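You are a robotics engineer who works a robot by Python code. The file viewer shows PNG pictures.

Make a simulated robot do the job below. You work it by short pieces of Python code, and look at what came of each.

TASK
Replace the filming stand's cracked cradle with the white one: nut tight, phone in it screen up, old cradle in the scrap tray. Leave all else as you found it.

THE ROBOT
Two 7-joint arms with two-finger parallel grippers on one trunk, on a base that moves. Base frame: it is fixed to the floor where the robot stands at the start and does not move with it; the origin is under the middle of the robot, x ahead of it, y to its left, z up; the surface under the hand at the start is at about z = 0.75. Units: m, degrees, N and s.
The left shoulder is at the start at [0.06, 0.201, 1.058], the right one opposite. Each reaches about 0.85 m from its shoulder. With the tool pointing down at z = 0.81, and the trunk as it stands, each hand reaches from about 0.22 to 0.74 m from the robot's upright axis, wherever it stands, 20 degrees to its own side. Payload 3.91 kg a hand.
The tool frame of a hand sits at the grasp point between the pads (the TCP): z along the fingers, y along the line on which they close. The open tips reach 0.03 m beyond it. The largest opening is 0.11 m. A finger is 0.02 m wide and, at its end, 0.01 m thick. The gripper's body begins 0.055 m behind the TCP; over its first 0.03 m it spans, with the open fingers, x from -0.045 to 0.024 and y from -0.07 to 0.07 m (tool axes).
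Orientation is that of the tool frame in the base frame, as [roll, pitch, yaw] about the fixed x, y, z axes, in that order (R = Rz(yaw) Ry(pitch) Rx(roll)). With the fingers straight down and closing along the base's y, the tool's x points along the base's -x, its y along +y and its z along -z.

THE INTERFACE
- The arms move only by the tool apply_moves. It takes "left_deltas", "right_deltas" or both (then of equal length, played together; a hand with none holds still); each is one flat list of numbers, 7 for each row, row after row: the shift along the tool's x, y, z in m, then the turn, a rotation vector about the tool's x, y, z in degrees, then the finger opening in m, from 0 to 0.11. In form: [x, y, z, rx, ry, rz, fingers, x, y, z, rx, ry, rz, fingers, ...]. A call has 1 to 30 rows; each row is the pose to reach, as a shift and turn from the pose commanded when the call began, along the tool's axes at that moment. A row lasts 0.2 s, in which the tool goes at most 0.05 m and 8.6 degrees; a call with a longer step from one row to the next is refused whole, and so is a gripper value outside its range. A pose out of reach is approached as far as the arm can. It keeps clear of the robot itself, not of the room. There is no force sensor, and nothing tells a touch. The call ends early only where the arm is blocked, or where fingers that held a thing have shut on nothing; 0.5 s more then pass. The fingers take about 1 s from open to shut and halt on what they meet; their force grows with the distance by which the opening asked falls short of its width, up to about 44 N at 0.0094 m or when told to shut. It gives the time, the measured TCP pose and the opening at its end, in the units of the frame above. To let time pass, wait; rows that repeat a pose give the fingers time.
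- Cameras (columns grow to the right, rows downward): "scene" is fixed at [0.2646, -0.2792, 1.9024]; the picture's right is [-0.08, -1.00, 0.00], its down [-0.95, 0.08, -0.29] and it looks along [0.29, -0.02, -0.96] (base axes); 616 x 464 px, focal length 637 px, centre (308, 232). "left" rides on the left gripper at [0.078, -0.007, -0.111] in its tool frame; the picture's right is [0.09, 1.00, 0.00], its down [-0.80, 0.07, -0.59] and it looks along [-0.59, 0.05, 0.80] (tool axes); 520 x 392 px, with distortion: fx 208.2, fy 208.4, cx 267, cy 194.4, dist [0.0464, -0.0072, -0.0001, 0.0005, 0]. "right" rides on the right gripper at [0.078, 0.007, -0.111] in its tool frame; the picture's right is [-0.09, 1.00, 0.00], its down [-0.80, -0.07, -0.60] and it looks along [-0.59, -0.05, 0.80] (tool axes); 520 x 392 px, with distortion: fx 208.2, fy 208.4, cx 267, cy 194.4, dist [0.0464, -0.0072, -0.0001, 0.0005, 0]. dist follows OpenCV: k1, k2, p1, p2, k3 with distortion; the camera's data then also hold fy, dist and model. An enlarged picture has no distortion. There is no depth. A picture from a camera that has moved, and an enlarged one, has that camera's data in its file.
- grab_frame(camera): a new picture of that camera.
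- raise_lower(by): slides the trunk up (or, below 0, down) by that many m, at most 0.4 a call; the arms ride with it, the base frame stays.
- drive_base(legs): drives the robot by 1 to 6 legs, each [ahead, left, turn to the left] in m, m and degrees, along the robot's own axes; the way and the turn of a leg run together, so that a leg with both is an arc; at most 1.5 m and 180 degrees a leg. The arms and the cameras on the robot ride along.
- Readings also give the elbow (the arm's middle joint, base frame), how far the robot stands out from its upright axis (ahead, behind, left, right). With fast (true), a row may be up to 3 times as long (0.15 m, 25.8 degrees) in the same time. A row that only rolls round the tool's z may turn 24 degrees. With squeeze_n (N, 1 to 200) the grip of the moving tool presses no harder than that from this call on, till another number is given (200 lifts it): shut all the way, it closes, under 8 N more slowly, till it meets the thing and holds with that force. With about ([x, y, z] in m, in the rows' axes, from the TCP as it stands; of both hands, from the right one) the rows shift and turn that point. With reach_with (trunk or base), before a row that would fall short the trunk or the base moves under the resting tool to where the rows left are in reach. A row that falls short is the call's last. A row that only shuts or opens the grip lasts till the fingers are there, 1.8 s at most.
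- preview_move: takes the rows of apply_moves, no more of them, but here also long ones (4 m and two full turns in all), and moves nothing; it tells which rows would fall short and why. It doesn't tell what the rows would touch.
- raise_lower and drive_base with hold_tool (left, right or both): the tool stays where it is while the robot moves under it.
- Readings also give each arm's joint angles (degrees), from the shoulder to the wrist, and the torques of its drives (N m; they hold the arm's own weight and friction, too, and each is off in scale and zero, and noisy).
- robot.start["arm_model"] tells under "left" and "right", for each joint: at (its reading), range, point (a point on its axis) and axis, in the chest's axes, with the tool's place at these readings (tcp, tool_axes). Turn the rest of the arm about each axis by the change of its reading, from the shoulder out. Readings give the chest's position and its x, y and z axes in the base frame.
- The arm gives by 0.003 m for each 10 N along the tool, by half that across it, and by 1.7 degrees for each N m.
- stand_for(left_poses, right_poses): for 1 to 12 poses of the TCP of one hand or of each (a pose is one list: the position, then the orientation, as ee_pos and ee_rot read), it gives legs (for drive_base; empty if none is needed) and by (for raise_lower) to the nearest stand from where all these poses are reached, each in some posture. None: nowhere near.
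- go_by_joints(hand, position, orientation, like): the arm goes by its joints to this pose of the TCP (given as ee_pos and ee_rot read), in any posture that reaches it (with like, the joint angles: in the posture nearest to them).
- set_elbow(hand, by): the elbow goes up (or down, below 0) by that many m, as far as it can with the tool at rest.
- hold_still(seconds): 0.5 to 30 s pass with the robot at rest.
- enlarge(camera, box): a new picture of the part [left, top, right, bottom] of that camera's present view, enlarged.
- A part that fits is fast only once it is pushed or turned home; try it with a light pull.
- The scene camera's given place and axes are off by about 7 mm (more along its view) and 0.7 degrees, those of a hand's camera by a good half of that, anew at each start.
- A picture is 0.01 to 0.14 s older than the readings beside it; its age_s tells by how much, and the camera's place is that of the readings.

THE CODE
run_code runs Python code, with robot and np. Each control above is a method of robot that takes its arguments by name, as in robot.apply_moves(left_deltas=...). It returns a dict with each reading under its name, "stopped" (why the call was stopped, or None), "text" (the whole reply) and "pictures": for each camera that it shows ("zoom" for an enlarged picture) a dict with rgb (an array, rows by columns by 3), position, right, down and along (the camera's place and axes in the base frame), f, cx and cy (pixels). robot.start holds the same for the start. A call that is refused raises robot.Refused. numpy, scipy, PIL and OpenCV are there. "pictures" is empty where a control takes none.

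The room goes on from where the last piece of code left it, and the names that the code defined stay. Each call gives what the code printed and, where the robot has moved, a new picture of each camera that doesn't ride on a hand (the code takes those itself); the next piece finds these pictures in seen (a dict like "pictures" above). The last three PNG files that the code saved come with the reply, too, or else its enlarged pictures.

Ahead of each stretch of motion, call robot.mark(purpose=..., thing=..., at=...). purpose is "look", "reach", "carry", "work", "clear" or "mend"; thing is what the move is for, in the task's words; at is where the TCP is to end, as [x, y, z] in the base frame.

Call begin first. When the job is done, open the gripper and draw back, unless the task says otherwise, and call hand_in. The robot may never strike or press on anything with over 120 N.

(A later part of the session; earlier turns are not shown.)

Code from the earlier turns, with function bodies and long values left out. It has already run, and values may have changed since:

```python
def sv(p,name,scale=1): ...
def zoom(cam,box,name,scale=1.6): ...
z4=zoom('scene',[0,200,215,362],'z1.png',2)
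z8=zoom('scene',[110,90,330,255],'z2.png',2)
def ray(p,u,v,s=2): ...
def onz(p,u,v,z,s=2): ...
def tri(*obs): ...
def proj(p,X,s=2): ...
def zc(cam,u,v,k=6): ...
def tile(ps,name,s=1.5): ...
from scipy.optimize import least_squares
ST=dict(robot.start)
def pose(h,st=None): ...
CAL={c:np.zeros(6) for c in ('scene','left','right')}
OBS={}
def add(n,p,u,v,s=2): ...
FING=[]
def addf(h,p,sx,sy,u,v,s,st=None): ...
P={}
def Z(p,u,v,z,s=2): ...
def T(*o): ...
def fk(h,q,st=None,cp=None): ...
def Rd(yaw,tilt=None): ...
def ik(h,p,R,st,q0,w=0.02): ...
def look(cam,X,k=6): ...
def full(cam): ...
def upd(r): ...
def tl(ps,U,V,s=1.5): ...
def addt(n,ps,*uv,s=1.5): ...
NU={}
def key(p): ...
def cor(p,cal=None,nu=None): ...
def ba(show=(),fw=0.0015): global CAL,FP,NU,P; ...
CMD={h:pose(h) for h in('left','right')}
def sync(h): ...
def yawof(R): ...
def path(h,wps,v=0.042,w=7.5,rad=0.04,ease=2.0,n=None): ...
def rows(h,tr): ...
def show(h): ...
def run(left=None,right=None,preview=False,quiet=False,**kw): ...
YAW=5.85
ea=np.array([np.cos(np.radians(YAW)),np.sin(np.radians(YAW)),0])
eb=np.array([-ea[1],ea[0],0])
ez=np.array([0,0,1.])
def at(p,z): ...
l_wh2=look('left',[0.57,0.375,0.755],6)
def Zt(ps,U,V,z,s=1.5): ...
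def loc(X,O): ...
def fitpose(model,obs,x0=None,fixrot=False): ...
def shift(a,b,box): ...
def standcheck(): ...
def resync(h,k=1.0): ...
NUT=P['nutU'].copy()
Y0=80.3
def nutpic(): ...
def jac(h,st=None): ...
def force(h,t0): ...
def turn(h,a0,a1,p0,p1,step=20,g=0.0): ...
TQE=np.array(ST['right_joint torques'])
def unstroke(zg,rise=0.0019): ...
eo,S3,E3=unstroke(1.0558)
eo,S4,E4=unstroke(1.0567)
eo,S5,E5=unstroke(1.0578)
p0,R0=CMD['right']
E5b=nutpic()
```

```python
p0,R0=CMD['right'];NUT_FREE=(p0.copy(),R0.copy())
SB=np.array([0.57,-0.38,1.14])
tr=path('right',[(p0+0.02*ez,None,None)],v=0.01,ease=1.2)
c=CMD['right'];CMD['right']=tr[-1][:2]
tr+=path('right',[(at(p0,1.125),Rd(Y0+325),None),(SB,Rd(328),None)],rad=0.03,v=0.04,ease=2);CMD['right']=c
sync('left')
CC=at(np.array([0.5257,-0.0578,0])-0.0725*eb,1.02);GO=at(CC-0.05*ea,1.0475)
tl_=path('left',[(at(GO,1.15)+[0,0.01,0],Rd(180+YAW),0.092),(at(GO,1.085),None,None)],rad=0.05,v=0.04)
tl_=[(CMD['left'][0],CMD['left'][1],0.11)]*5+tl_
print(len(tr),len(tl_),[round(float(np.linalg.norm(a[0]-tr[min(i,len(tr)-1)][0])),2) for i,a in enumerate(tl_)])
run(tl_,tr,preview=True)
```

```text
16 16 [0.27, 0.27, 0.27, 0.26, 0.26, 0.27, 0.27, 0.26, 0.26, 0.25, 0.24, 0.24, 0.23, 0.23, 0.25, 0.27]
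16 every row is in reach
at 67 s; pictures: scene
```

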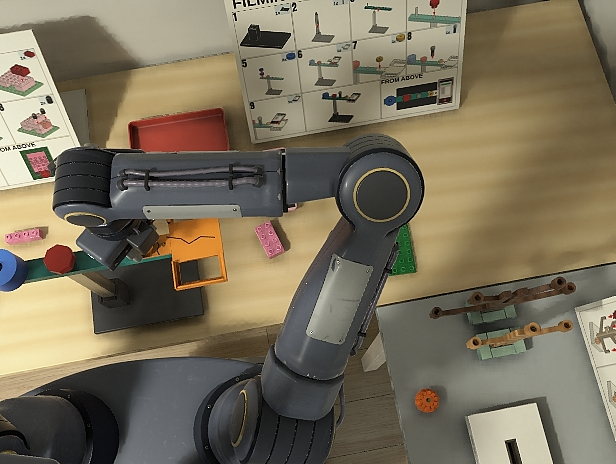

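```python
robot.mark(purpose='carry',thing='nut',at=SB.tolist())
r=run(right=tr[:3]);F_=force('right',TQE);b=standcheck();NL=nutpic();NL2=look('left',NUT,6);NL_pose=pose('right')
ok=abs(shift(z4,b,(125,122,225,215))[0]+4)<2.5
if ok:
    robot.mark(purpose='reach',thing='cracked cradle',at=at(GO,1.085).tolist())
    r=run(tl_[3:],tr[3:])
    A8=[look('left',GO-0.03*ez,3),look('left',[0.527,-0.07,1.02],6),look('right',[0.52,-0.11,1.03],4),full('left')];tile(A8,'z2.png')
tile([NL,NL2],'z1.png')
```

```text
right pos [0.5249, -0.0563, 1.081] rot [-180.0, 0.1, 50.4] w 0.0265 cmd [ 0.5259 -0.0585  1.081 ] 50.3 
  q [11.6, 46.2, 83.9, 106.0, -49.3, 94.6, -144.3] tq [-2.63, -9.11, 3.51, -4.06, 0.0, -0.21, -0.1] elbow [0.5041, -0.368, 1.2594] chest z 1.0587
  hand exerts Fx Fy Fz Mz [-0.02  0.53  0.57 -0.06]
stand px (0.5-0.6mm each): red [-4.04  0.45  0.79] baseL [ 0.01 -0.01  1.  ] baseR [-0.07 -0.11  0.77] lego [ 0. -0.  1.]
left pos [0.4848, -0.1375, 1.086] rot [-179.9, -0.1, -174.0] w 0.092 cmd [ 0.4833 -0.135   1.085 ] -174.2 
  q [-50.8, 29.2, 10.4, 95.7, -15.2, 73.8, 73.5] tq [-2.69, -8.1, 1.54, -8.84, 0.05, -0.01, -0.01] elbow [0.3689, 0.1425, 1.3768] chest z 1.0574
right pos [0.5708, -0.3787, 1.1397] rot [-179.9, 0.1, -31.8] w 0.0265 cmd [ 0.57 -0.38  1.14] -32.0 
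  q [82.5, 27.2, 105.8, 94.6, -44.7, 100.7, -127.0] tq [-1.3, -8.5, 3.17, -4.83, 0.04, -0.17, -0.13] elbow [0.2849, -0.4867, 1.2885] chest z 1.0574
at 72 s; pictures: scene, z2.png, z1.png
```

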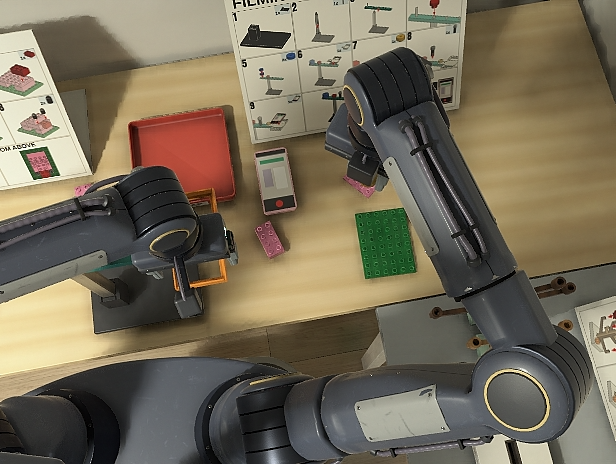

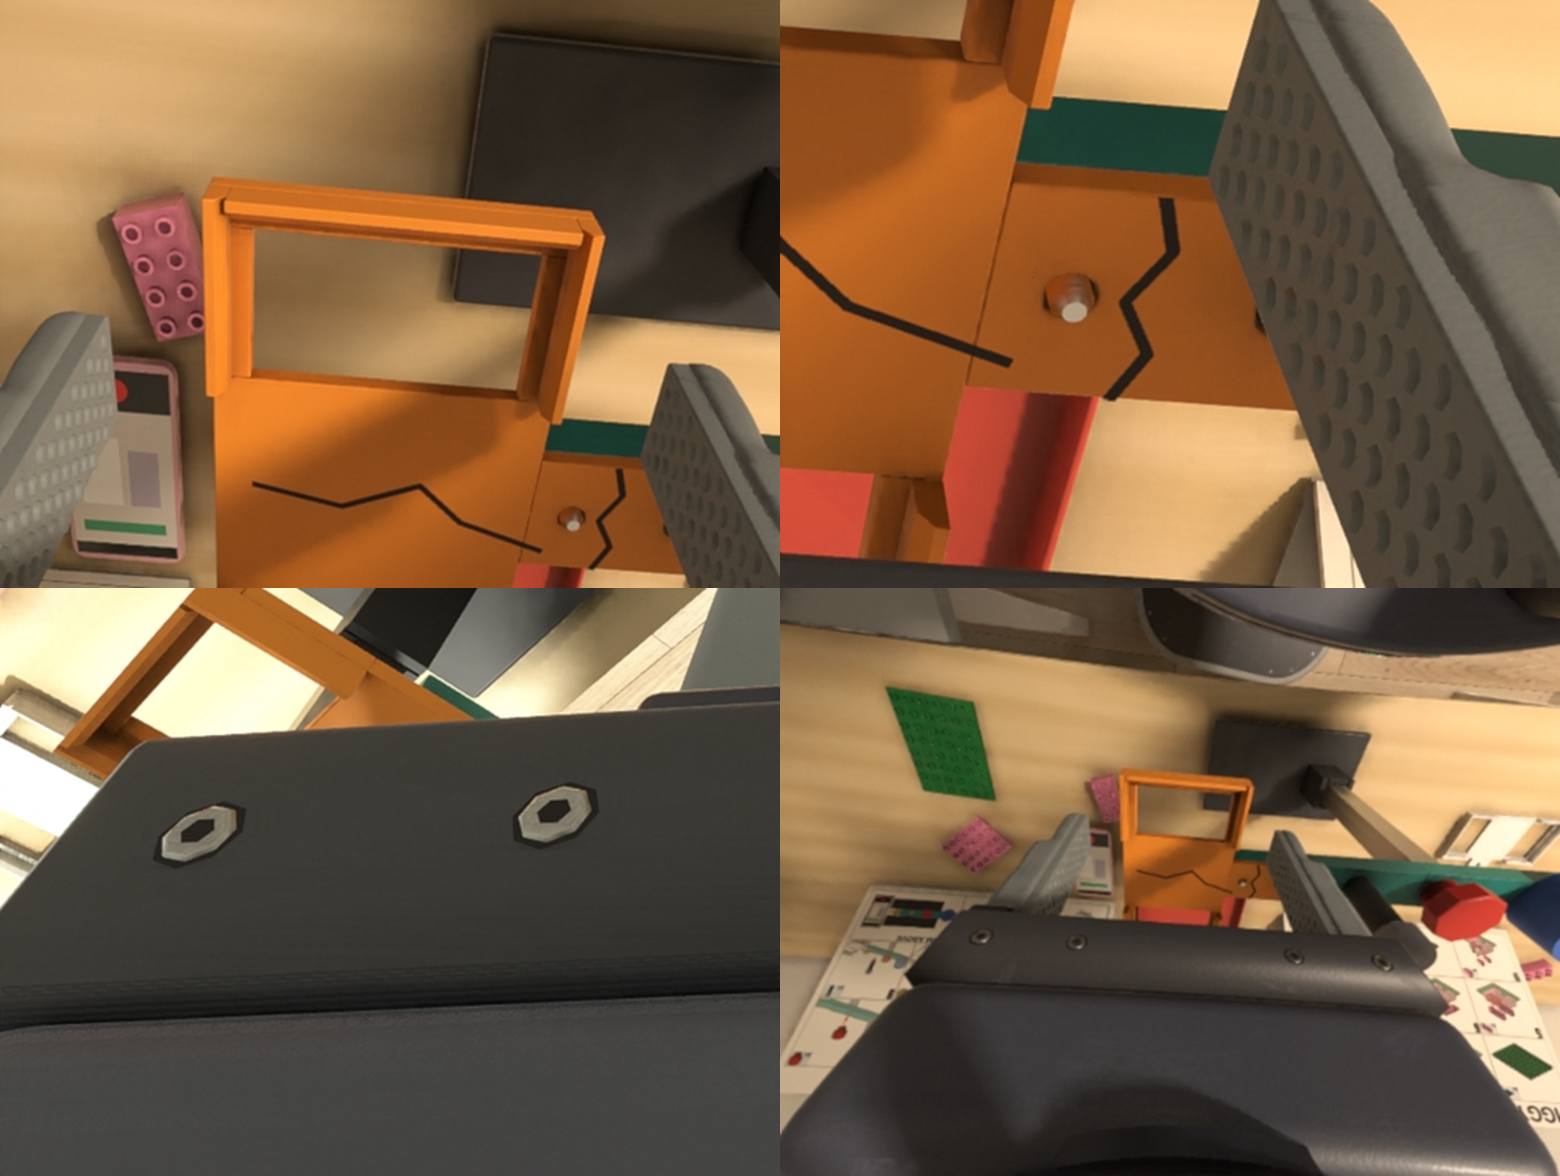

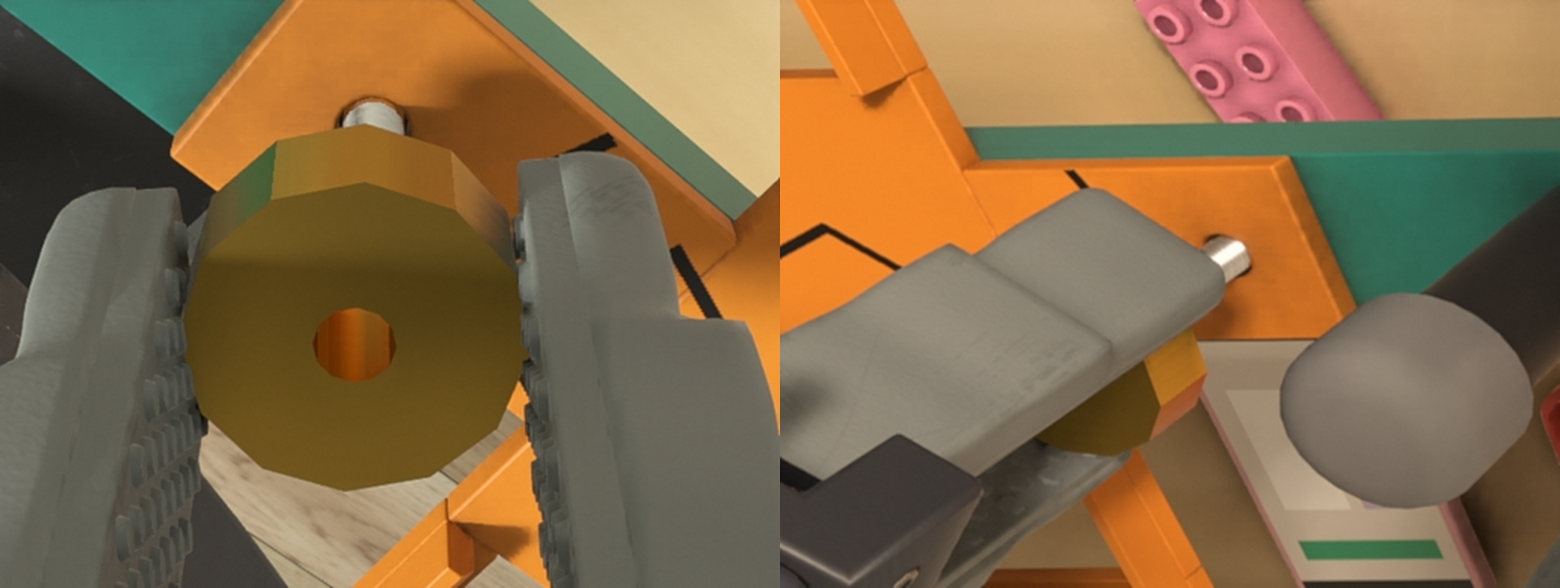

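```python
addt('pinU',A8,(1074,312));addt('crkU',A8,(1011,363));addt('crkE',A8,(253,484));addt('l1',A8,(164,227));addt('l2',A8,(131,234));addt('l4',A8,(166,328));addt('q1',A8,(179,557))
addf('left',A8[0],1,-1,108,316,1.5);addf('left',A8[0],-1,-1,118,412,1.5);addf('left',A8[0],1,1,669,364,1.5);addf('left',A8[0],-1,1,639,455,1.5)
ba(('nutU','pinU','crkU','crkE','tabU','q1','q2','tbl','wpin','wstud'))
t,R=pose('left')
for n,(u,v,z) in {'wallR':(207,395,1.031),'wallR0':(203,198,1.031),'wallL':(562,424,1.031),'wallL0':(605,236,1.031),'floorR':(215,500,1.0205),'floorL':(541,460,1.0205)}.items():
    X=Zt(A8,u,v,z);print(n,X,loc(X,CC),R.T@(X-t))
print('tab bottom', Zt(A8,1015,180,1.0205),Zt(A8,1019,161,1.0155))
```

```text
wpin [0.5978 0.3735 0.7606] [0.0013 0.0015 0.0026]
wstud [0.6233 0.3762 0.7606] [0.0014 0.0016 0.0027]
tbl [ 0.7163 -0.3743  0.7474] [0.0008 0.0007 0.0014]
nutU [ 0.5257 -0.0583  1.0367] [0.0003 0.0003 0.0009]
pinU [ 0.5284 -0.0842  1.0238] [0.0004 0.0003 0.0009]
crkU [ 0.5392 -0.0883  1.0213] [0.0003 0.0003 0.0009]
crkE [ 0.5334 -0.1589  1.0213] [0.0004 0.0003 0.001 ]
tabU [ 0.5097 -0.0463  1.0201] [0.0004 0.0003 0.0009]
q1 [ 0.7739 -0.2076  0.7681] [0.001  0.0006 0.0017]
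q2 [ 0.7816 -0.2653  0.7651] [0.001  0.0006 0.0019]
scene [ 0.0017  0.0017 -0.0052] [ 0.2093 -0.5695 -0.1008]
left [ 0.0001  0.0005 -0.0019] [ 0.2506 -0.2675 -0.1618]
right [0.0005 0.0031 0.0023] [ 0.1005 -0.2192 -0.4016]
finger [0.0097 0.0301 0.0011] pre [0.0008 0.     0.0003] cost 106.61282910710645
[('sc2', 'left', [-3.1, -0.3]), ('fing', 'left', [4.3, 1.0]), ('fing', 'left', [3.6, 0.9]), ('fing', 'left', [5.3, 1.5]), ('fing', 'left', [5.2, 1.4]), ('fing', 'left', [-5.4, -3.5]), ('fing', 'left', [-5.6, 0.5]), ('fing', 'left', [-4.8, -3.9]), ('fing', 'left', [-3.3, -0.5])]
wallR [ 0.5065 -0.1701  1.031 ] [-0.0305 -0.0372  1.031 ] [-0.0183 -0.0346  0.055 ]
wallR0 [ 0.4665 -0.1741  1.031 ] [-0.0707 -0.0371  1.031 ] [ 0.0219 -0.0344  0.0551]
wallL [ 0.4989 -0.0972  1.031 ] [-0.0307  0.0361  1.031 ] [-0.0183  0.0387  0.0549]
wallL0 [ 0.4592 -0.1014  1.031 ] [-0.0706  0.0359  1.031 ] [0.0216 0.0387 0.055 ]
floorR [ 0.5403 -0.1671  1.0205] [ 0.0034 -0.0378  1.0205] [-0.0523 -0.0352  0.0655]
floorL [ 0.5146 -0.0956  1.0205] [-0.0149  0.036   1.0205] [-0.0341  0.0386  0.0654]
tab bottom [ 0.5143 -0.0951  1.0205] [ 0.5147 -0.0938  1.0155]
at 72 s; pictures: none, as the robot has not moved
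```

```python
def camintool(p,tR):
    t,R=tR;return R.T@(p['position']-t),R.T@np.array([p['right'],p['down'],p['along']]).T
for f in FING[::4]: print(f[0]['cam'],*[np.round(x.ravel(),4) for x in camintool(f[0],f[1])])
```

```text
left [ 0.078  -0.0077 -0.1106] [ 0.09   -0.8013 -0.5914  0.9959  0.0724  0.0535 -0.0001 -0.5938  0.8046]
right [ 0.0783  0.0077 -0.1125] [-0.0888 -0.8014 -0.5916  0.996  -0.0709 -0.0535  0.001  -0.5939  0.8046]
right [ 0.0785  0.0073 -0.1132] [-0.0886 -0.8025 -0.5901  0.996  -0.0715 -0.0524 -0.0002 -0.5925  0.8057]
left [ 0.0777 -0.0052 -0.1122] [ 0.0893 -0.8015 -0.5914  0.996   0.0721  0.0526  0.0005 -0.5937  0.8047]
at 72 s; pictures: none, as the robot has not moved
```

```python
NOM={}
for h,sg in(('left',1),('right',-1)):
    M=np.array([[sg*0.0892,-0.8017,-0.5911],[0.996,sg*0.0717,sg*0.053],[0,-0.5935,0.8049]]);U,_,Vt=np.linalg.svd(M)
    NOM[h]=(np.array([0.078,-sg*0.007,-0.1113]),U@Vt)
def toolpic(p):
    q=dict(p);q['position']=NOM[p['cam']][0];q['right'],q['down'],q['along']=NOM[p['cam']][1].T;return q
FING[:]=[(toolpic(f[0]),(np.zeros(3),np.eye(3)))+f[2:] for f in FING]
def addf(h,p,sx,sy,u,v,s): FING.append((toolpic(p),(np.zeros(3),np.eye(3)),sx,sy*ST[h+'_gripper_width']/2,u,v,s))
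import inspect
def ba(show=(),fw=0.0015):
    global CAL,P,FP,NU
    names=[n for n in OBS if len(OBS[n])>=2]
    ks=sorted({key(o[0]) for n in names for o in OBS[n] if o[0]['cam']!='scene'})
    N0=24+6*len(ks)
    x0=np.concatenate([CAL['scene'],CAL['left'],CAL['right'],[0.01,0.03,0],np.zeros(N0-21)]+[tri(*[(cor(p),u,v,s) for p,u,v,s in OBS[n]])[0] for n in names])
    def un(x):
        nu={k:x[24+6*i:30+6*i] for i,k in enumerate(ks)};nu['pre']=x[21:24]
        return {'scene':x[:6],'left':x[6:12],'right':x[12:18]},nu
    def res(x,lab=None):
        cal,nu=un(x)
        r=[x[:3]/[.005,.005,.008],x[3:6]/np.radians(.6),x[6:9]/.003,x[9:12]/np.radians(.35),x[12:15]/.003,x[15:18]/np.radians(.35),(x[18:21]-[.01,.03,0])/[.001,.0005,.001],x[21:24]/[.002,.002,.003],(x[24:N0].reshape(-1,6)/[.0008,.0008,.0008,.0015,.0015,.0015]).ravel()]
        cache={}
        def C(p):
            if id(p) not in cache: cache[id(p)]=cor(p,cal,nu)
            return cache[id(p)]
        for i,n in enumerate(names):
            X=x[N0+3*i:N0+3+3*i]
            for p,u,v,s in OBS[n]:
                e=(proj(C(p),X,s)-[u,v])/s/p['f']/(0.0003 if p['cam']=='scene' else 0.001); r.append(e)
                if lab is not None: lab.append((n,p['cam'],e))
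        for p,(t,R),sx,y,u,v,s in FING:
            e=(proj(cor(p,cal,{}),t+R@[sx*x[18],y+np.sign(y)*x[20],x[19]],s)-[u,v])/s/p['f']/fw; r.append(e)
            if lab is not None: lab.append(('fing',p['cam'],e))
        return np.concatenate(r)
    o=least_squares(res,x0,loss='soft_l1',f_scale=2,x_scale=0.001,max_nfev=15);x=o.x
    CAL,NU=un(x);FP=x[18:21]
    sd=np.sqrt(np.diag(np.linalg.inv(o.jac.T@o.jac)))
    for i,n in enumerate(names):
        P[n]=x[N0+3*i:N0+3+3*i]
        if show=='all' or n in show: print(n,P[n],sd[N0+3*i:N0+3+3*i])
    for c in CAL: print(c,CAL[c][:3],np.degrees(CAL[c][3:]))
    print('finger',FP,'pre',x[21:24],'cost',o.cost)
    lab=[];res(x,lab)
    print([(n,c,np.round(e,1).tolist()) for n,c,e in lab if np.abs(e).max()>2])
def vispose(p):
    """TCP pose implied by the (refined) picture pose"""
    a=cor(p);b=cor(toolpic(p),None,{})
    Ra=np.array([a['right'],a['down'],a['along']]).T;Rb=np.array([b['right'],b['down'],b['along']]).T
    R=Ra@Rb.T;return a['position']-R@b['position'],R
ba(('nutU','pinU','crkU','crkE','tabU','q1','q2','tbl','wpin','wstud'))
t,R=vispose(A8[0]);print('vis',t,yawof(R),'read',pose('left')[0])
for n,(u,v,z) in {'wallR':(207,395,1.031),'wallR0':(203,198,1.031),'wallL':(562,424,1.031),'wallL0':(605,236,1.031)}.items():
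    X=Zt(A8,u,v,z-1.0213+P['crkU'][2]);print(n,X,loc(X,CC),R.T@(X-t))
```

```text
wpin [0.599  0.3739 0.7586] [0.0015 0.0018 0.003 ]
wstud [0.6246 0.3765 0.7587] [0.0016 0.0018 0.0031]
tbl [ 0.7165 -0.3741  0.7478] [0.001  0.0009 0.0017]
nutU [ 0.5262 -0.058   1.0363] [0.0005 0.0004 0.0011]
pinU [ 0.5289 -0.0839  1.0233] [0.0005 0.0004 0.0011]
crkU [ 0.5397 -0.0881  1.0208] [0.0005 0.0004 0.0011]
crkE [ 0.5337 -0.1586  1.021 ] [0.0006 0.0004 0.0011]
tabU [ 0.5101 -0.046   1.0197] [0.0005 0.0004 0.0011]
q1 [ 0.774  -0.2075  0.7684] [0.0012 0.0007 0.002 ]
q2 [ 0.7816 -0.2651  0.7655] [0.0012 0.0008 0.0022]
scene [ 0.0007  0.0015 -0.0044] [ 0.2194 -0.53   -0.1137]
left [ 0.0008  0.0005 -0.0008] [ 0.2282 -0.3493 -0.1682]
right [0.001  0.0034 0.0026] [ 0.0847 -0.2399 -0.4186]
finger [0.0096 0.03   0.0006] pre [ 0.0006 -0.0001  0.0005] cost 46.194274070914744
[('sc2', 'left', [-3.0, -0.4]), ('fing', 'left', [-0.6, 3.5]), ('fing', 'left', [1.2, 2.2])]
vis [ 0.4846 -0.1364  1.0865] -174.02355577725731 read [ 0.4848 -0.1375  1.086 ]
wallR [ 0.5069 -0.1697  1.0305] [-0.0301 -0.0369  1.0305] [-0.0188 -0.0353  0.0561]
wallR0 [ 0.467  -0.1737  1.0305] [-0.0702 -0.0368  1.0305] [ 0.0214 -0.035   0.0561]
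wallL [ 0.4993 -0.0969  1.0305] [-0.0302  0.0363  1.0305] [-0.0188  0.0379  0.0559]
wallL0 [ 0.4597 -0.1012  1.0305] [-0.0701  0.0361  1.0305] [0.0211 0.0378 0.056 ]
at 72 s; pictures: none, as the robot has not moved
```

```python
CMD['left']=(t.copy(),CMD['left'][1])
GO=at(t+R@[0.0013,0.0014,0],1.0485)
robot.mark(purpose='reach',thing='cracked cradle',at=GO.tolist())
tr=path('left',[(GO,None,0.086)],v=0.015)
r=run(left=tr);TQL=np.array(ST['left_joint torques'])
LB=[185,95,358,226]
def lpic(box=None):
    p=robot.enlarge(camera='left',box=box or LB)['pictures']['zoom'];p['cam']='left';return p
o0=lpic()
r=run(left=[(GO,CMD['left'][1],0.0)],squeeze_n=30);force('left',TQL)
o1=lpic();tile([o0,o1],'z1.png')
```

```text
left pos [0.4831, -0.1334, 1.0482] rot [179.9, -0.2, -174.0] w 0.0859 cmd [ 0.4832 -0.1352  1.0485] -174.2 
  q [-50.3, 31.0, 9.7, 100.8, -16.2, 67.1, 74.3] tq [-2.28, -8.55, 1.51, -7.84, 0.05, -0.11, -0.02] elbow [0.3755, 0.1378, 1.3738] chest z 1.0574
left pos [0.4823, -0.1338, 1.0492] rot [179.9, -0.2, -174.0] w 0.0731 cmd [ 0.4832 -0.1352  1.0485] -174.2 
  q [-50.3, 31.0, 9.7, 100.6, -16.2, 67.2, 74.3] tq [-2.31, -8.5, 1.51, -8.2, -0.11, 0.07, -0.02] elbow [0.3755, 0.1378, 1.3738] chest z 1.0573
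  hand exerts Fx Fy Fz Mz [ 0.3   0.5   0.8  -0.01]
at 75 s; pictures: scene, z1.png
```

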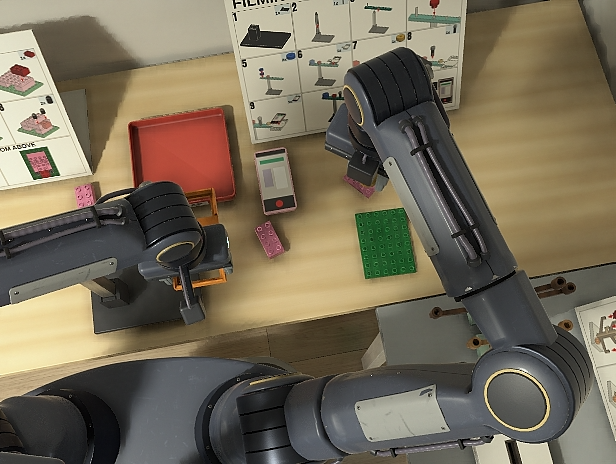

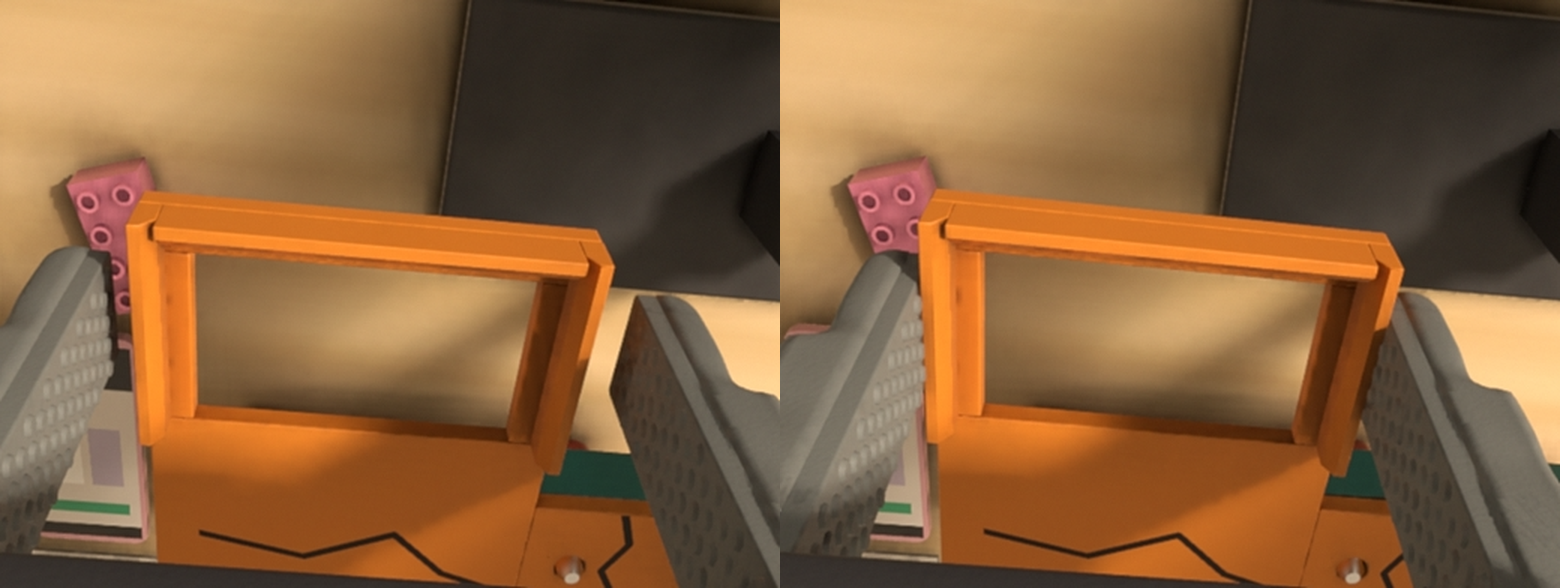

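```python
p0,R0=CMD['left'];p1=p0+[0.0003,-0.001,0.004]
robot.mark(purpose='carry',thing='cracked cradle',at=(p1+0.03*ez).tolist())
r=run(left=[(p0+[0.0003,-0.001,0.0015],R0,0),(p1,R0,0)]);force('left',TQL);standcheck()
o2=lpic();tile([o1,o2],'z1.png')
```

```text
left pos [0.484, -0.1359, 1.0523] rot [179.9, -0.1, -174.0] w 0.0731 cmd [ 0.4835 -0.1362  1.0525] -174.2 
  q [-50.5, 30.9, 9.7, 100.0, -16.1, 68.0, 74.3] tq [-3.31, -8.2, 1.46, -8.72, -0.04, 0.03, 0.03] elbow [0.3748, 0.1354, 1.3771] chest z 1.0574
  hand exerts Fx Fy Fz Mz [-0.09 -0.5   1.27  0.03]
stand px (0.5-0.6mm each): red [ 9.8  -9.23  0.09] baseL [ 0.01 -0.01  1.  ] baseR [-0.84 12.    0.3 ] lego [-12.   -12.     0.04]
at 76 s; pictures: scene, z1.png
```

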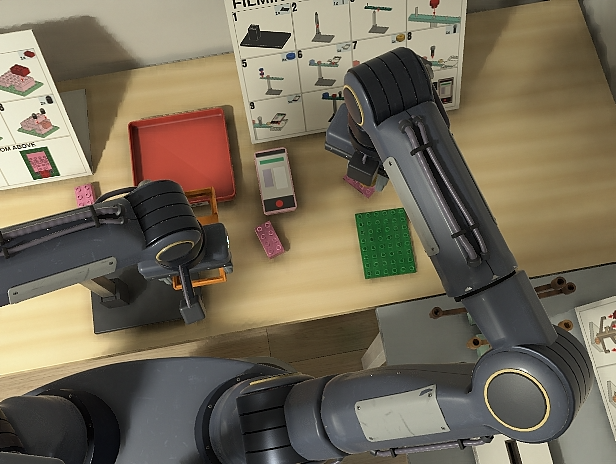

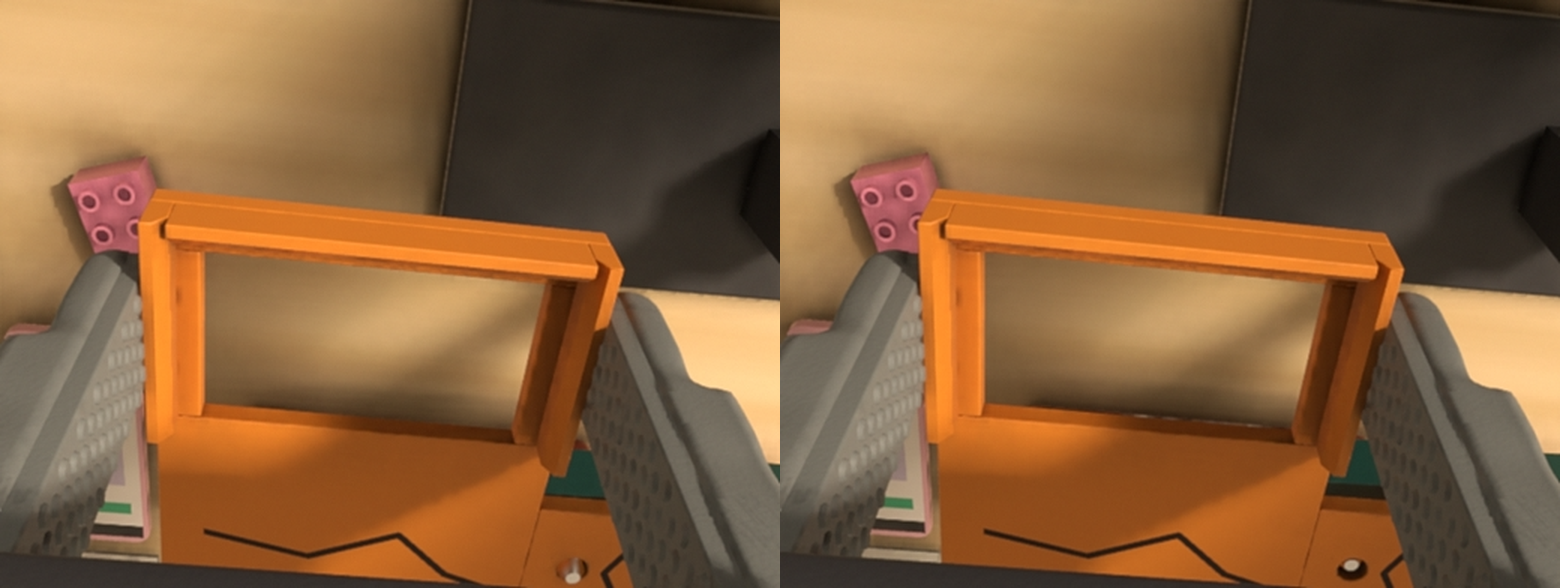

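```python
TC=np.array([Z(z8,u,v,0.772) for u,v in [(100,180),(632,98),(700,595),(148,682)]]);print(TC,TC.mean(0))
GT=at(TC.mean(0)-0.017*eb-0.053*ea,0.783);print(GT)
p0,R0=CMD['left']
tr=[(p0+0.004*ez,R0,0),(p0+0.011*ez,R0,0),(p0+0.022*ez,R0,0)]
c=CMD['left'];CMD['left']=tr[-1][:2]
tr+=path('left',[(at(p0,1.10),None,None),(at(GT,1.10),None,None),(at(GT,0.87),None,None)],rad=[0.02,0.07],v=0.04,ease=2);CMD['left']=c
run(left=tr,preview=True)
robot.mark(purpose='carry',thing='cracked cradle',at=GT.tolist())
r=run(left=tr)
OBST={'mic':[0.5214,0.0,1.08],'red':[0.515,0.058,1.048],'weights':[0.508,0.128,1.075],'beamend':[0.537,-0.17,1.016],'stud':[0.526,-0.058,1.03]}
def segd(a,b,x):
    t=np.clip((x-a)@(b-a)/((b-a)@(b-a)),0,1);return np.linalg.norm(a+t*(b-a)-x)
def clear(h,q=None):
    pt,_=fk(h,ST[h+'_joint angles'] if q is None else q)
    print({k:round(float(min(segd(pt[i],pt[i+1],np.array(x)) for i in range(1,7))),3) for k,x in OBST.items()},'elbow',pt[3])
clear('left')
q,pt,e=ik('left',GT,R0,ST,np.array(ST['left_joint angles']),w=0);print(q,e);clear('left',q)
o3=lpic();tile([o3,full('left'),full('right')],'z1.png')
```

```text
[[ 0.8611  0.0388  0.772 ]
 [ 0.8778 -0.1491  0.772 ]
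 [ 0.689  -0.1647  0.772 ]
 [ 0.6729  0.0218  0.772 ]] [ 0.7752 -0.0633  0.772 ]
[ 0.7242 -0.0856  0.783 ]
17 every row is in reach
left pos [0.7239, -0.0809, 0.8689] rot [179.9, -0.1, -174.0] w 0.0731 cmd [ 0.7242 -0.0856  0.87  ] -174.2 
  q [-26.9, 61.8, 0.1, 74.8, -22.0, 55.0, 47.7] tq [-6.15, -15.07, 1.87, -7.29, 0.03, 0.06, 0.03] elbow [0.5299, 0.0885, 1.2523] chest z 1.057
{'mic': 0.134, 'red': 0.166, 'weights': 0.13, 'beamend': 0.205, 'stud': 0.172} elbow [0.532  0.0878 1.2534]
[-25.0545  71.8883  -1.3687  72.5446 -23.5232  46.589   48.4301] 2.212660505039749e-07
{'mic': 0.106, 'red': 0.125, 'weights': 0.097, 'beamend': 0.192, 'stud': 0.141} elbow [0.5573 0.0678 1.2025]
at 80 s; pictures: scene, z1.png
```

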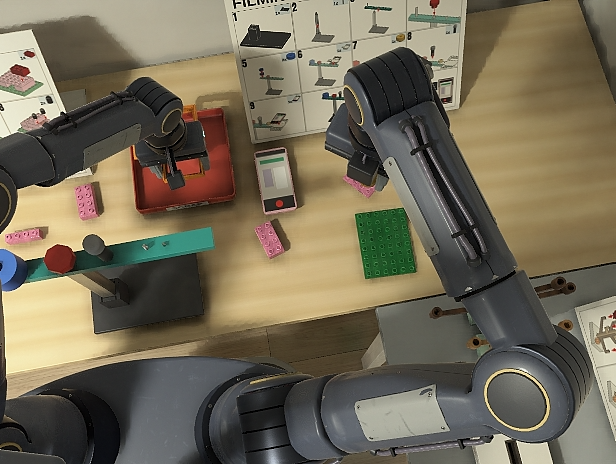

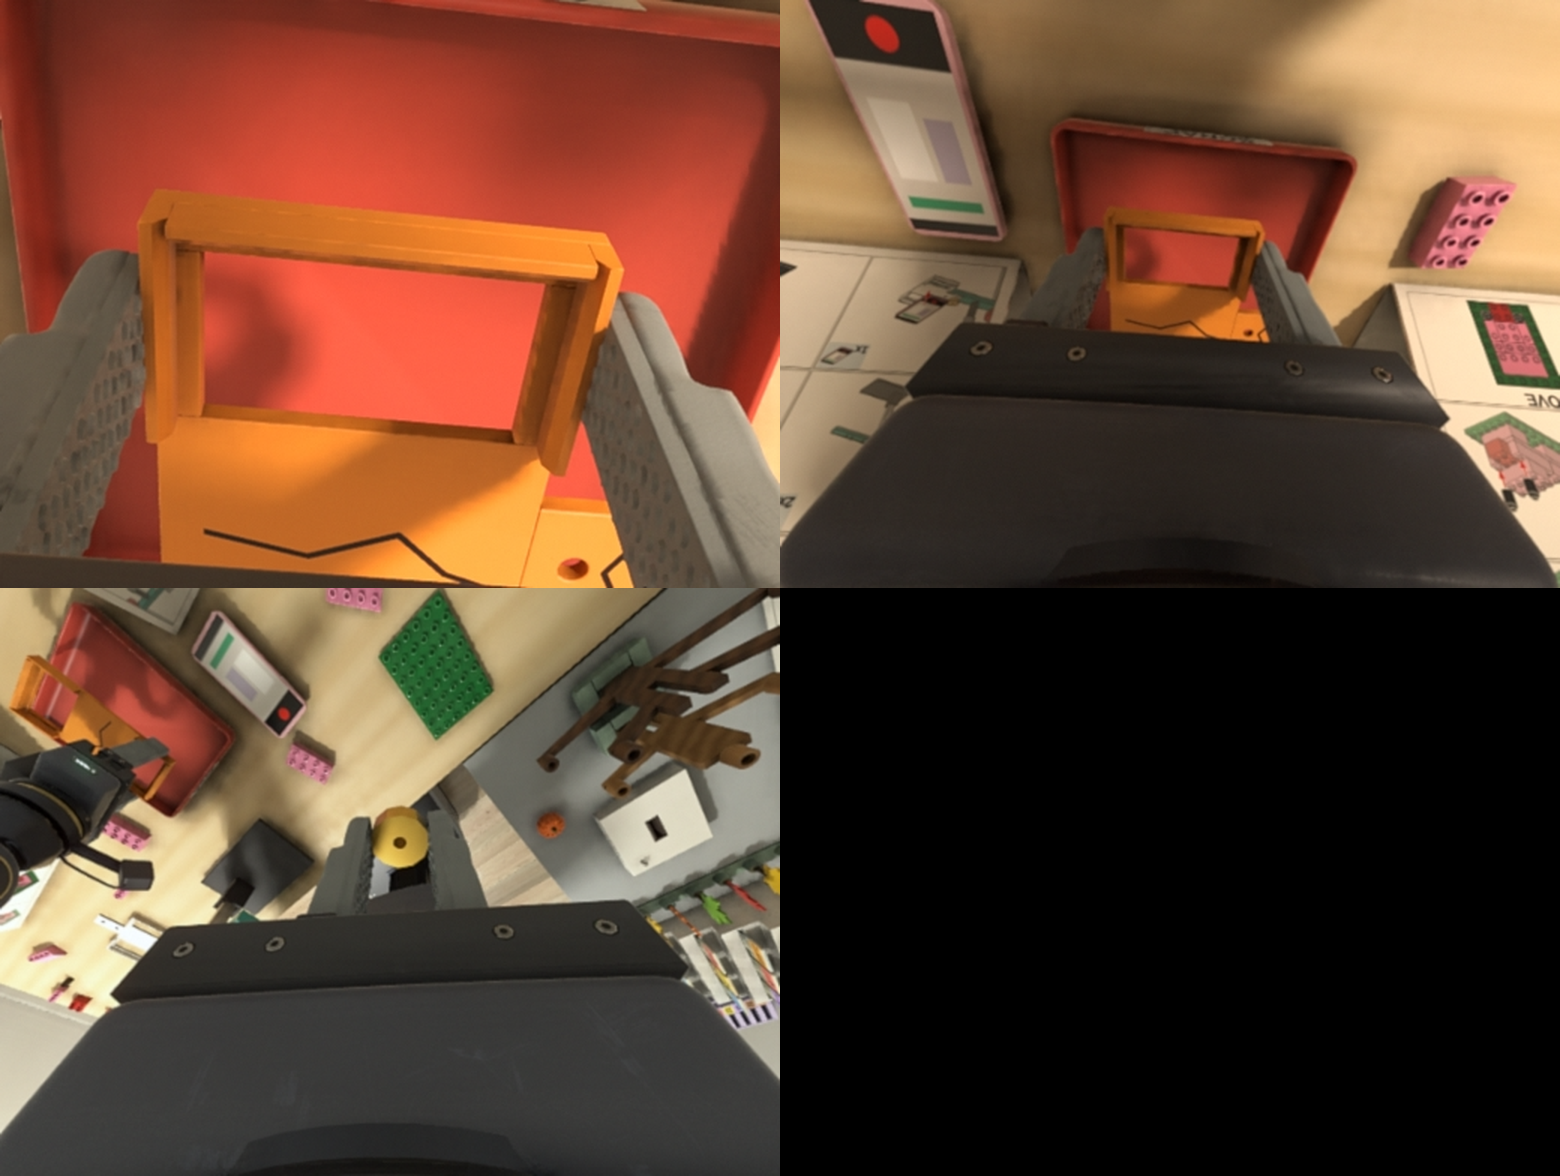

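```python
s_pins=look('scene',[0.53,-0.105,1.02])
resync('left',0.85);p0,R0=CMD['left']
r=run(left=path('left',[(at(GT,0.82),None,None),(at(GT,0.7835),None,None)],v=0.024,ease=2.2));clear('left')
o4=lpic();print(shift(o3,o4,(130,340,300,375)))
tile([o4,look('right',[0.76,-0.1,0.76],4),look('right',[0.82,-0.1,0.76],6),look('right',[0.72,-0.12,0.76],6)],'z1.png');sv(s_pins,'z2.png',2);standcheck();
```

```text
left pos [0.7235, -0.0872, 0.7847] rot [179.6, 0.0, -174.1] w 0.0731 cmd [ 0.7242 -0.0856  0.7835] -174.2 
  q [-24.9, 71.7, -0.6, 72.5, -24.6, 47.3, 49.4] tq [-5.67, -13.24, 1.65, -5.24, 0.12, -0.05, -0.01] elbow [0.5586, 0.0704, 1.2084] chest z 1.0586
{'mic': 0.107, 'red': 0.128, 'weights': 0.098, 'beamend': 0.192, 'stud': 0.141} elbow [0.5565 0.07   1.2048]
[-0.07  0.09  0.99]
stand px (0.5-0.6mm each): red [-4.16 -0.24  0.85] baseL [ 0.01 -0.01  1.  ] baseR [-0.02 -0.    0.78] lego [0.03 0.01 0.49]
at 82 s; pictures: scene, z1.png, z2.png
```

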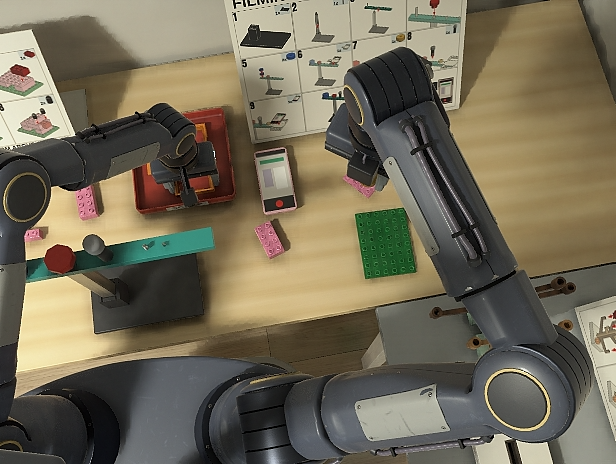

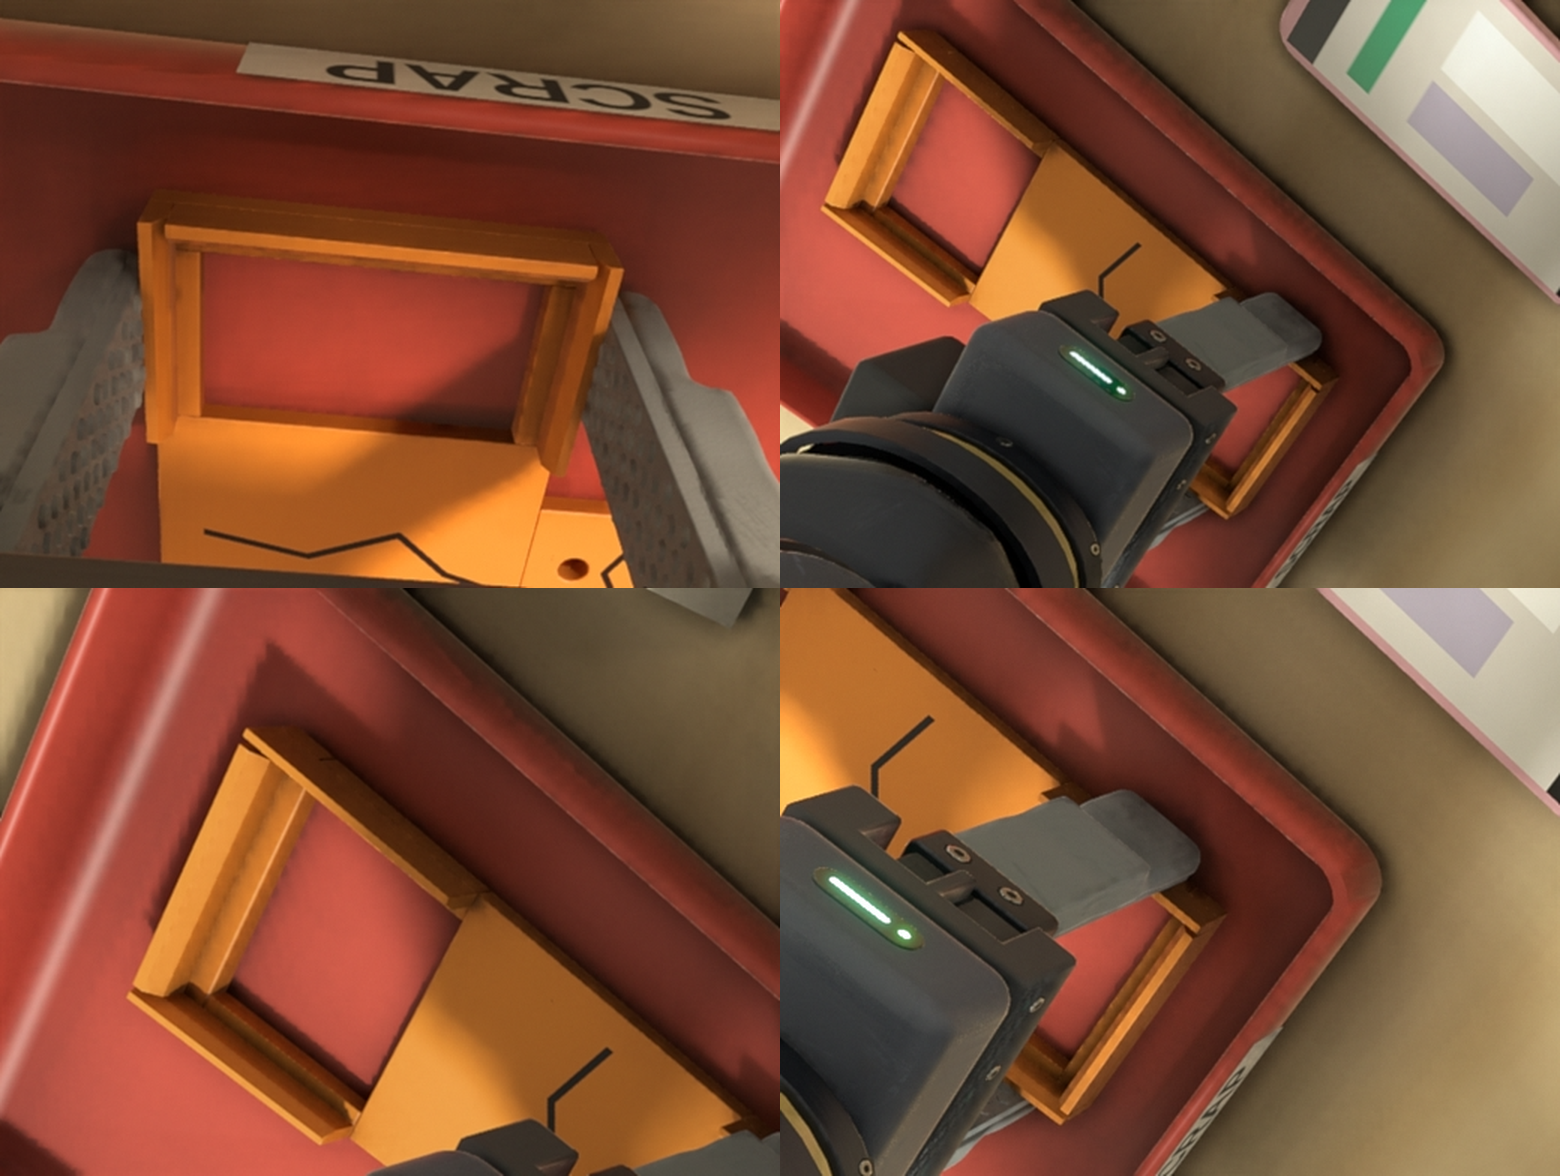

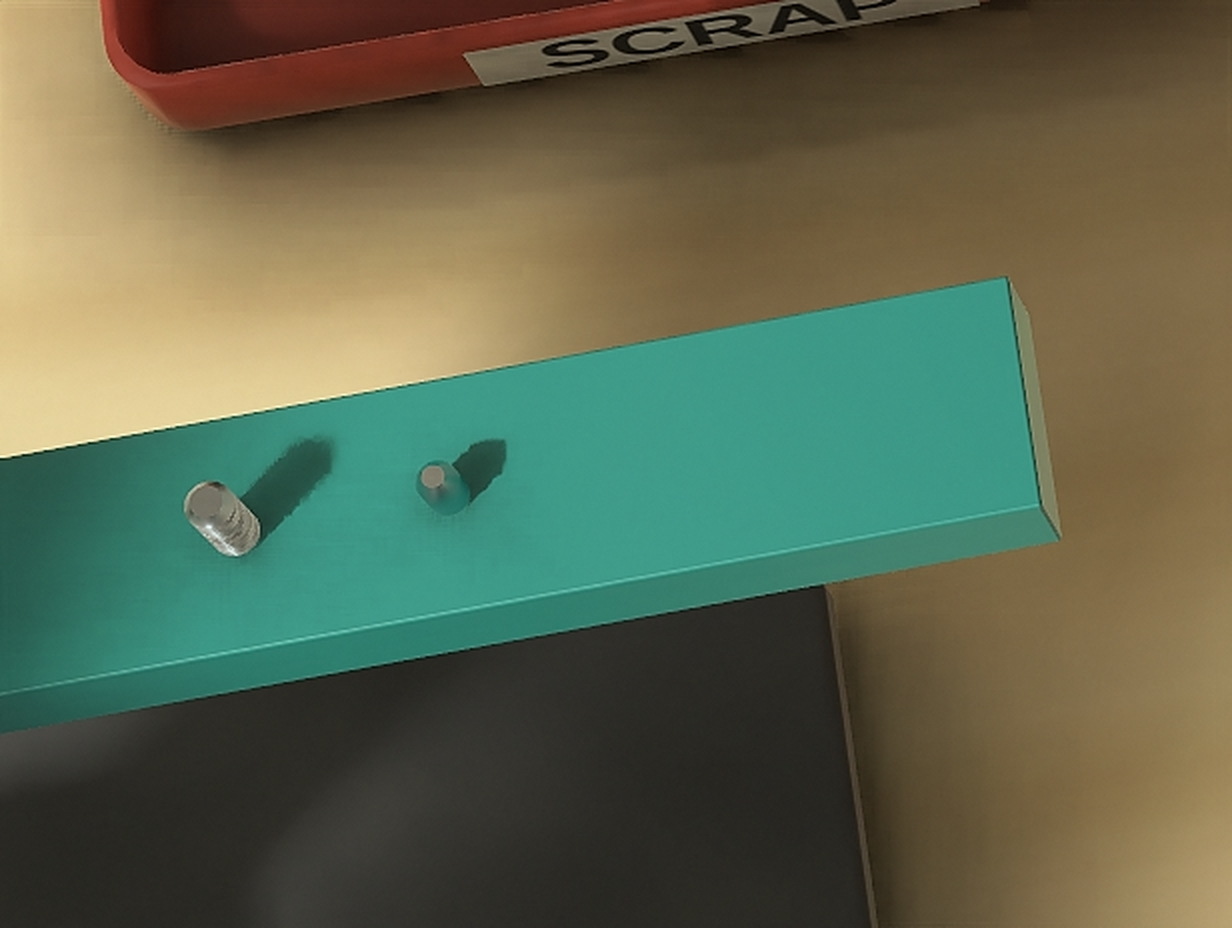

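```python
WP=Z(l_wh2,498,518,0.7525);WS=Z(l_wh2,478,620,0.7525);print(WP,WS)
WC=WP-0.0467*ea;GW=at(WC-0.05*eb,0.78);print(GW)
p0,R0=CMD['left']
robot.mark(purpose='clear',thing='cracked cradle',at=at(p0,0.84).tolist())
r=run(left=[(p0,R0,0.086)]);o5=lpic();print(shift(o3,o5,(130,340,300,375)))
tr=path('left',[(at(p0,0.84),None,None),([0.715,-0.05,1.07],Rd(175),0.09),([0.62,0.27,1.07],Rd(120),0.092),(at(GW,0.93),Rd(100),None),(at(GW,0.825),Rd(90+YAW),None)],rad=[0.02,0.1,0.08,0.04],v=0.045,w=8)
run(left=tr,preview=True)
robot.mark(purpose='reach',thing='white cradle',at=GW.tolist())
r=run(left=tr);clear('left')
A9=[look('left',WC-0.03*eb,3),look('left',(WP+WS)/2,6),look('left',WC+0.045*eb,3),full('left')];tile(A9,'z1.png');standcheck();
```

```text
[0.6016 0.3763 0.7525] [0.6275 0.3788 0.7525]
[0.5602 0.3218 0.78  ]
left pos [0.7243, -0.0853, 0.7832] rot [180.0, -0.1, -174.1] w 0.0858 cmd [ 0.7242 -0.0856  0.7835] -174.2 
  q [-24.6, 71.7, -0.4, 72.6, -24.5, 47.0, 49.1] tq [-6.07, -15.45, 1.84, -5.73, 0.07, -0.11, -0.01] elbow [0.5561, 0.0713, 1.1983] chest z 1.0584
[-0.04  3.69  0.89]
21 every row is in reach
left pos [0.557, 0.3189, 0.8257] rot [-179.9, -0.1, 96.1] w 0.092 cmd [0.5602 0.3218 0.825 ] 95.9 
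  q [24.4, 29.8, -5.0, 118.6, -35.9, 26.5, -80.6] tq [-4.12, -10.17, 1.25, -3.7, -0.05, 0.04, 0.03] elbow [0.4157, 0.3286, 1.3103] chest z 1.0576
{'mic': 0.3, 'red': 0.264, 'weights': 0.194, 'beamend': 0.431, 'stud': 0.343} elbow [0.4179 0.3273 1.3094]
stand px (0.5-0.6mm each): red [-4.15 -0.28  0.9 ] baseL [ 0.01 -0.01  1.  ] baseR [-0.12 -0.05  0.78] lego [-0.03 -0.08  0.73]
at 88 s; pictures: scene, z1.png
```

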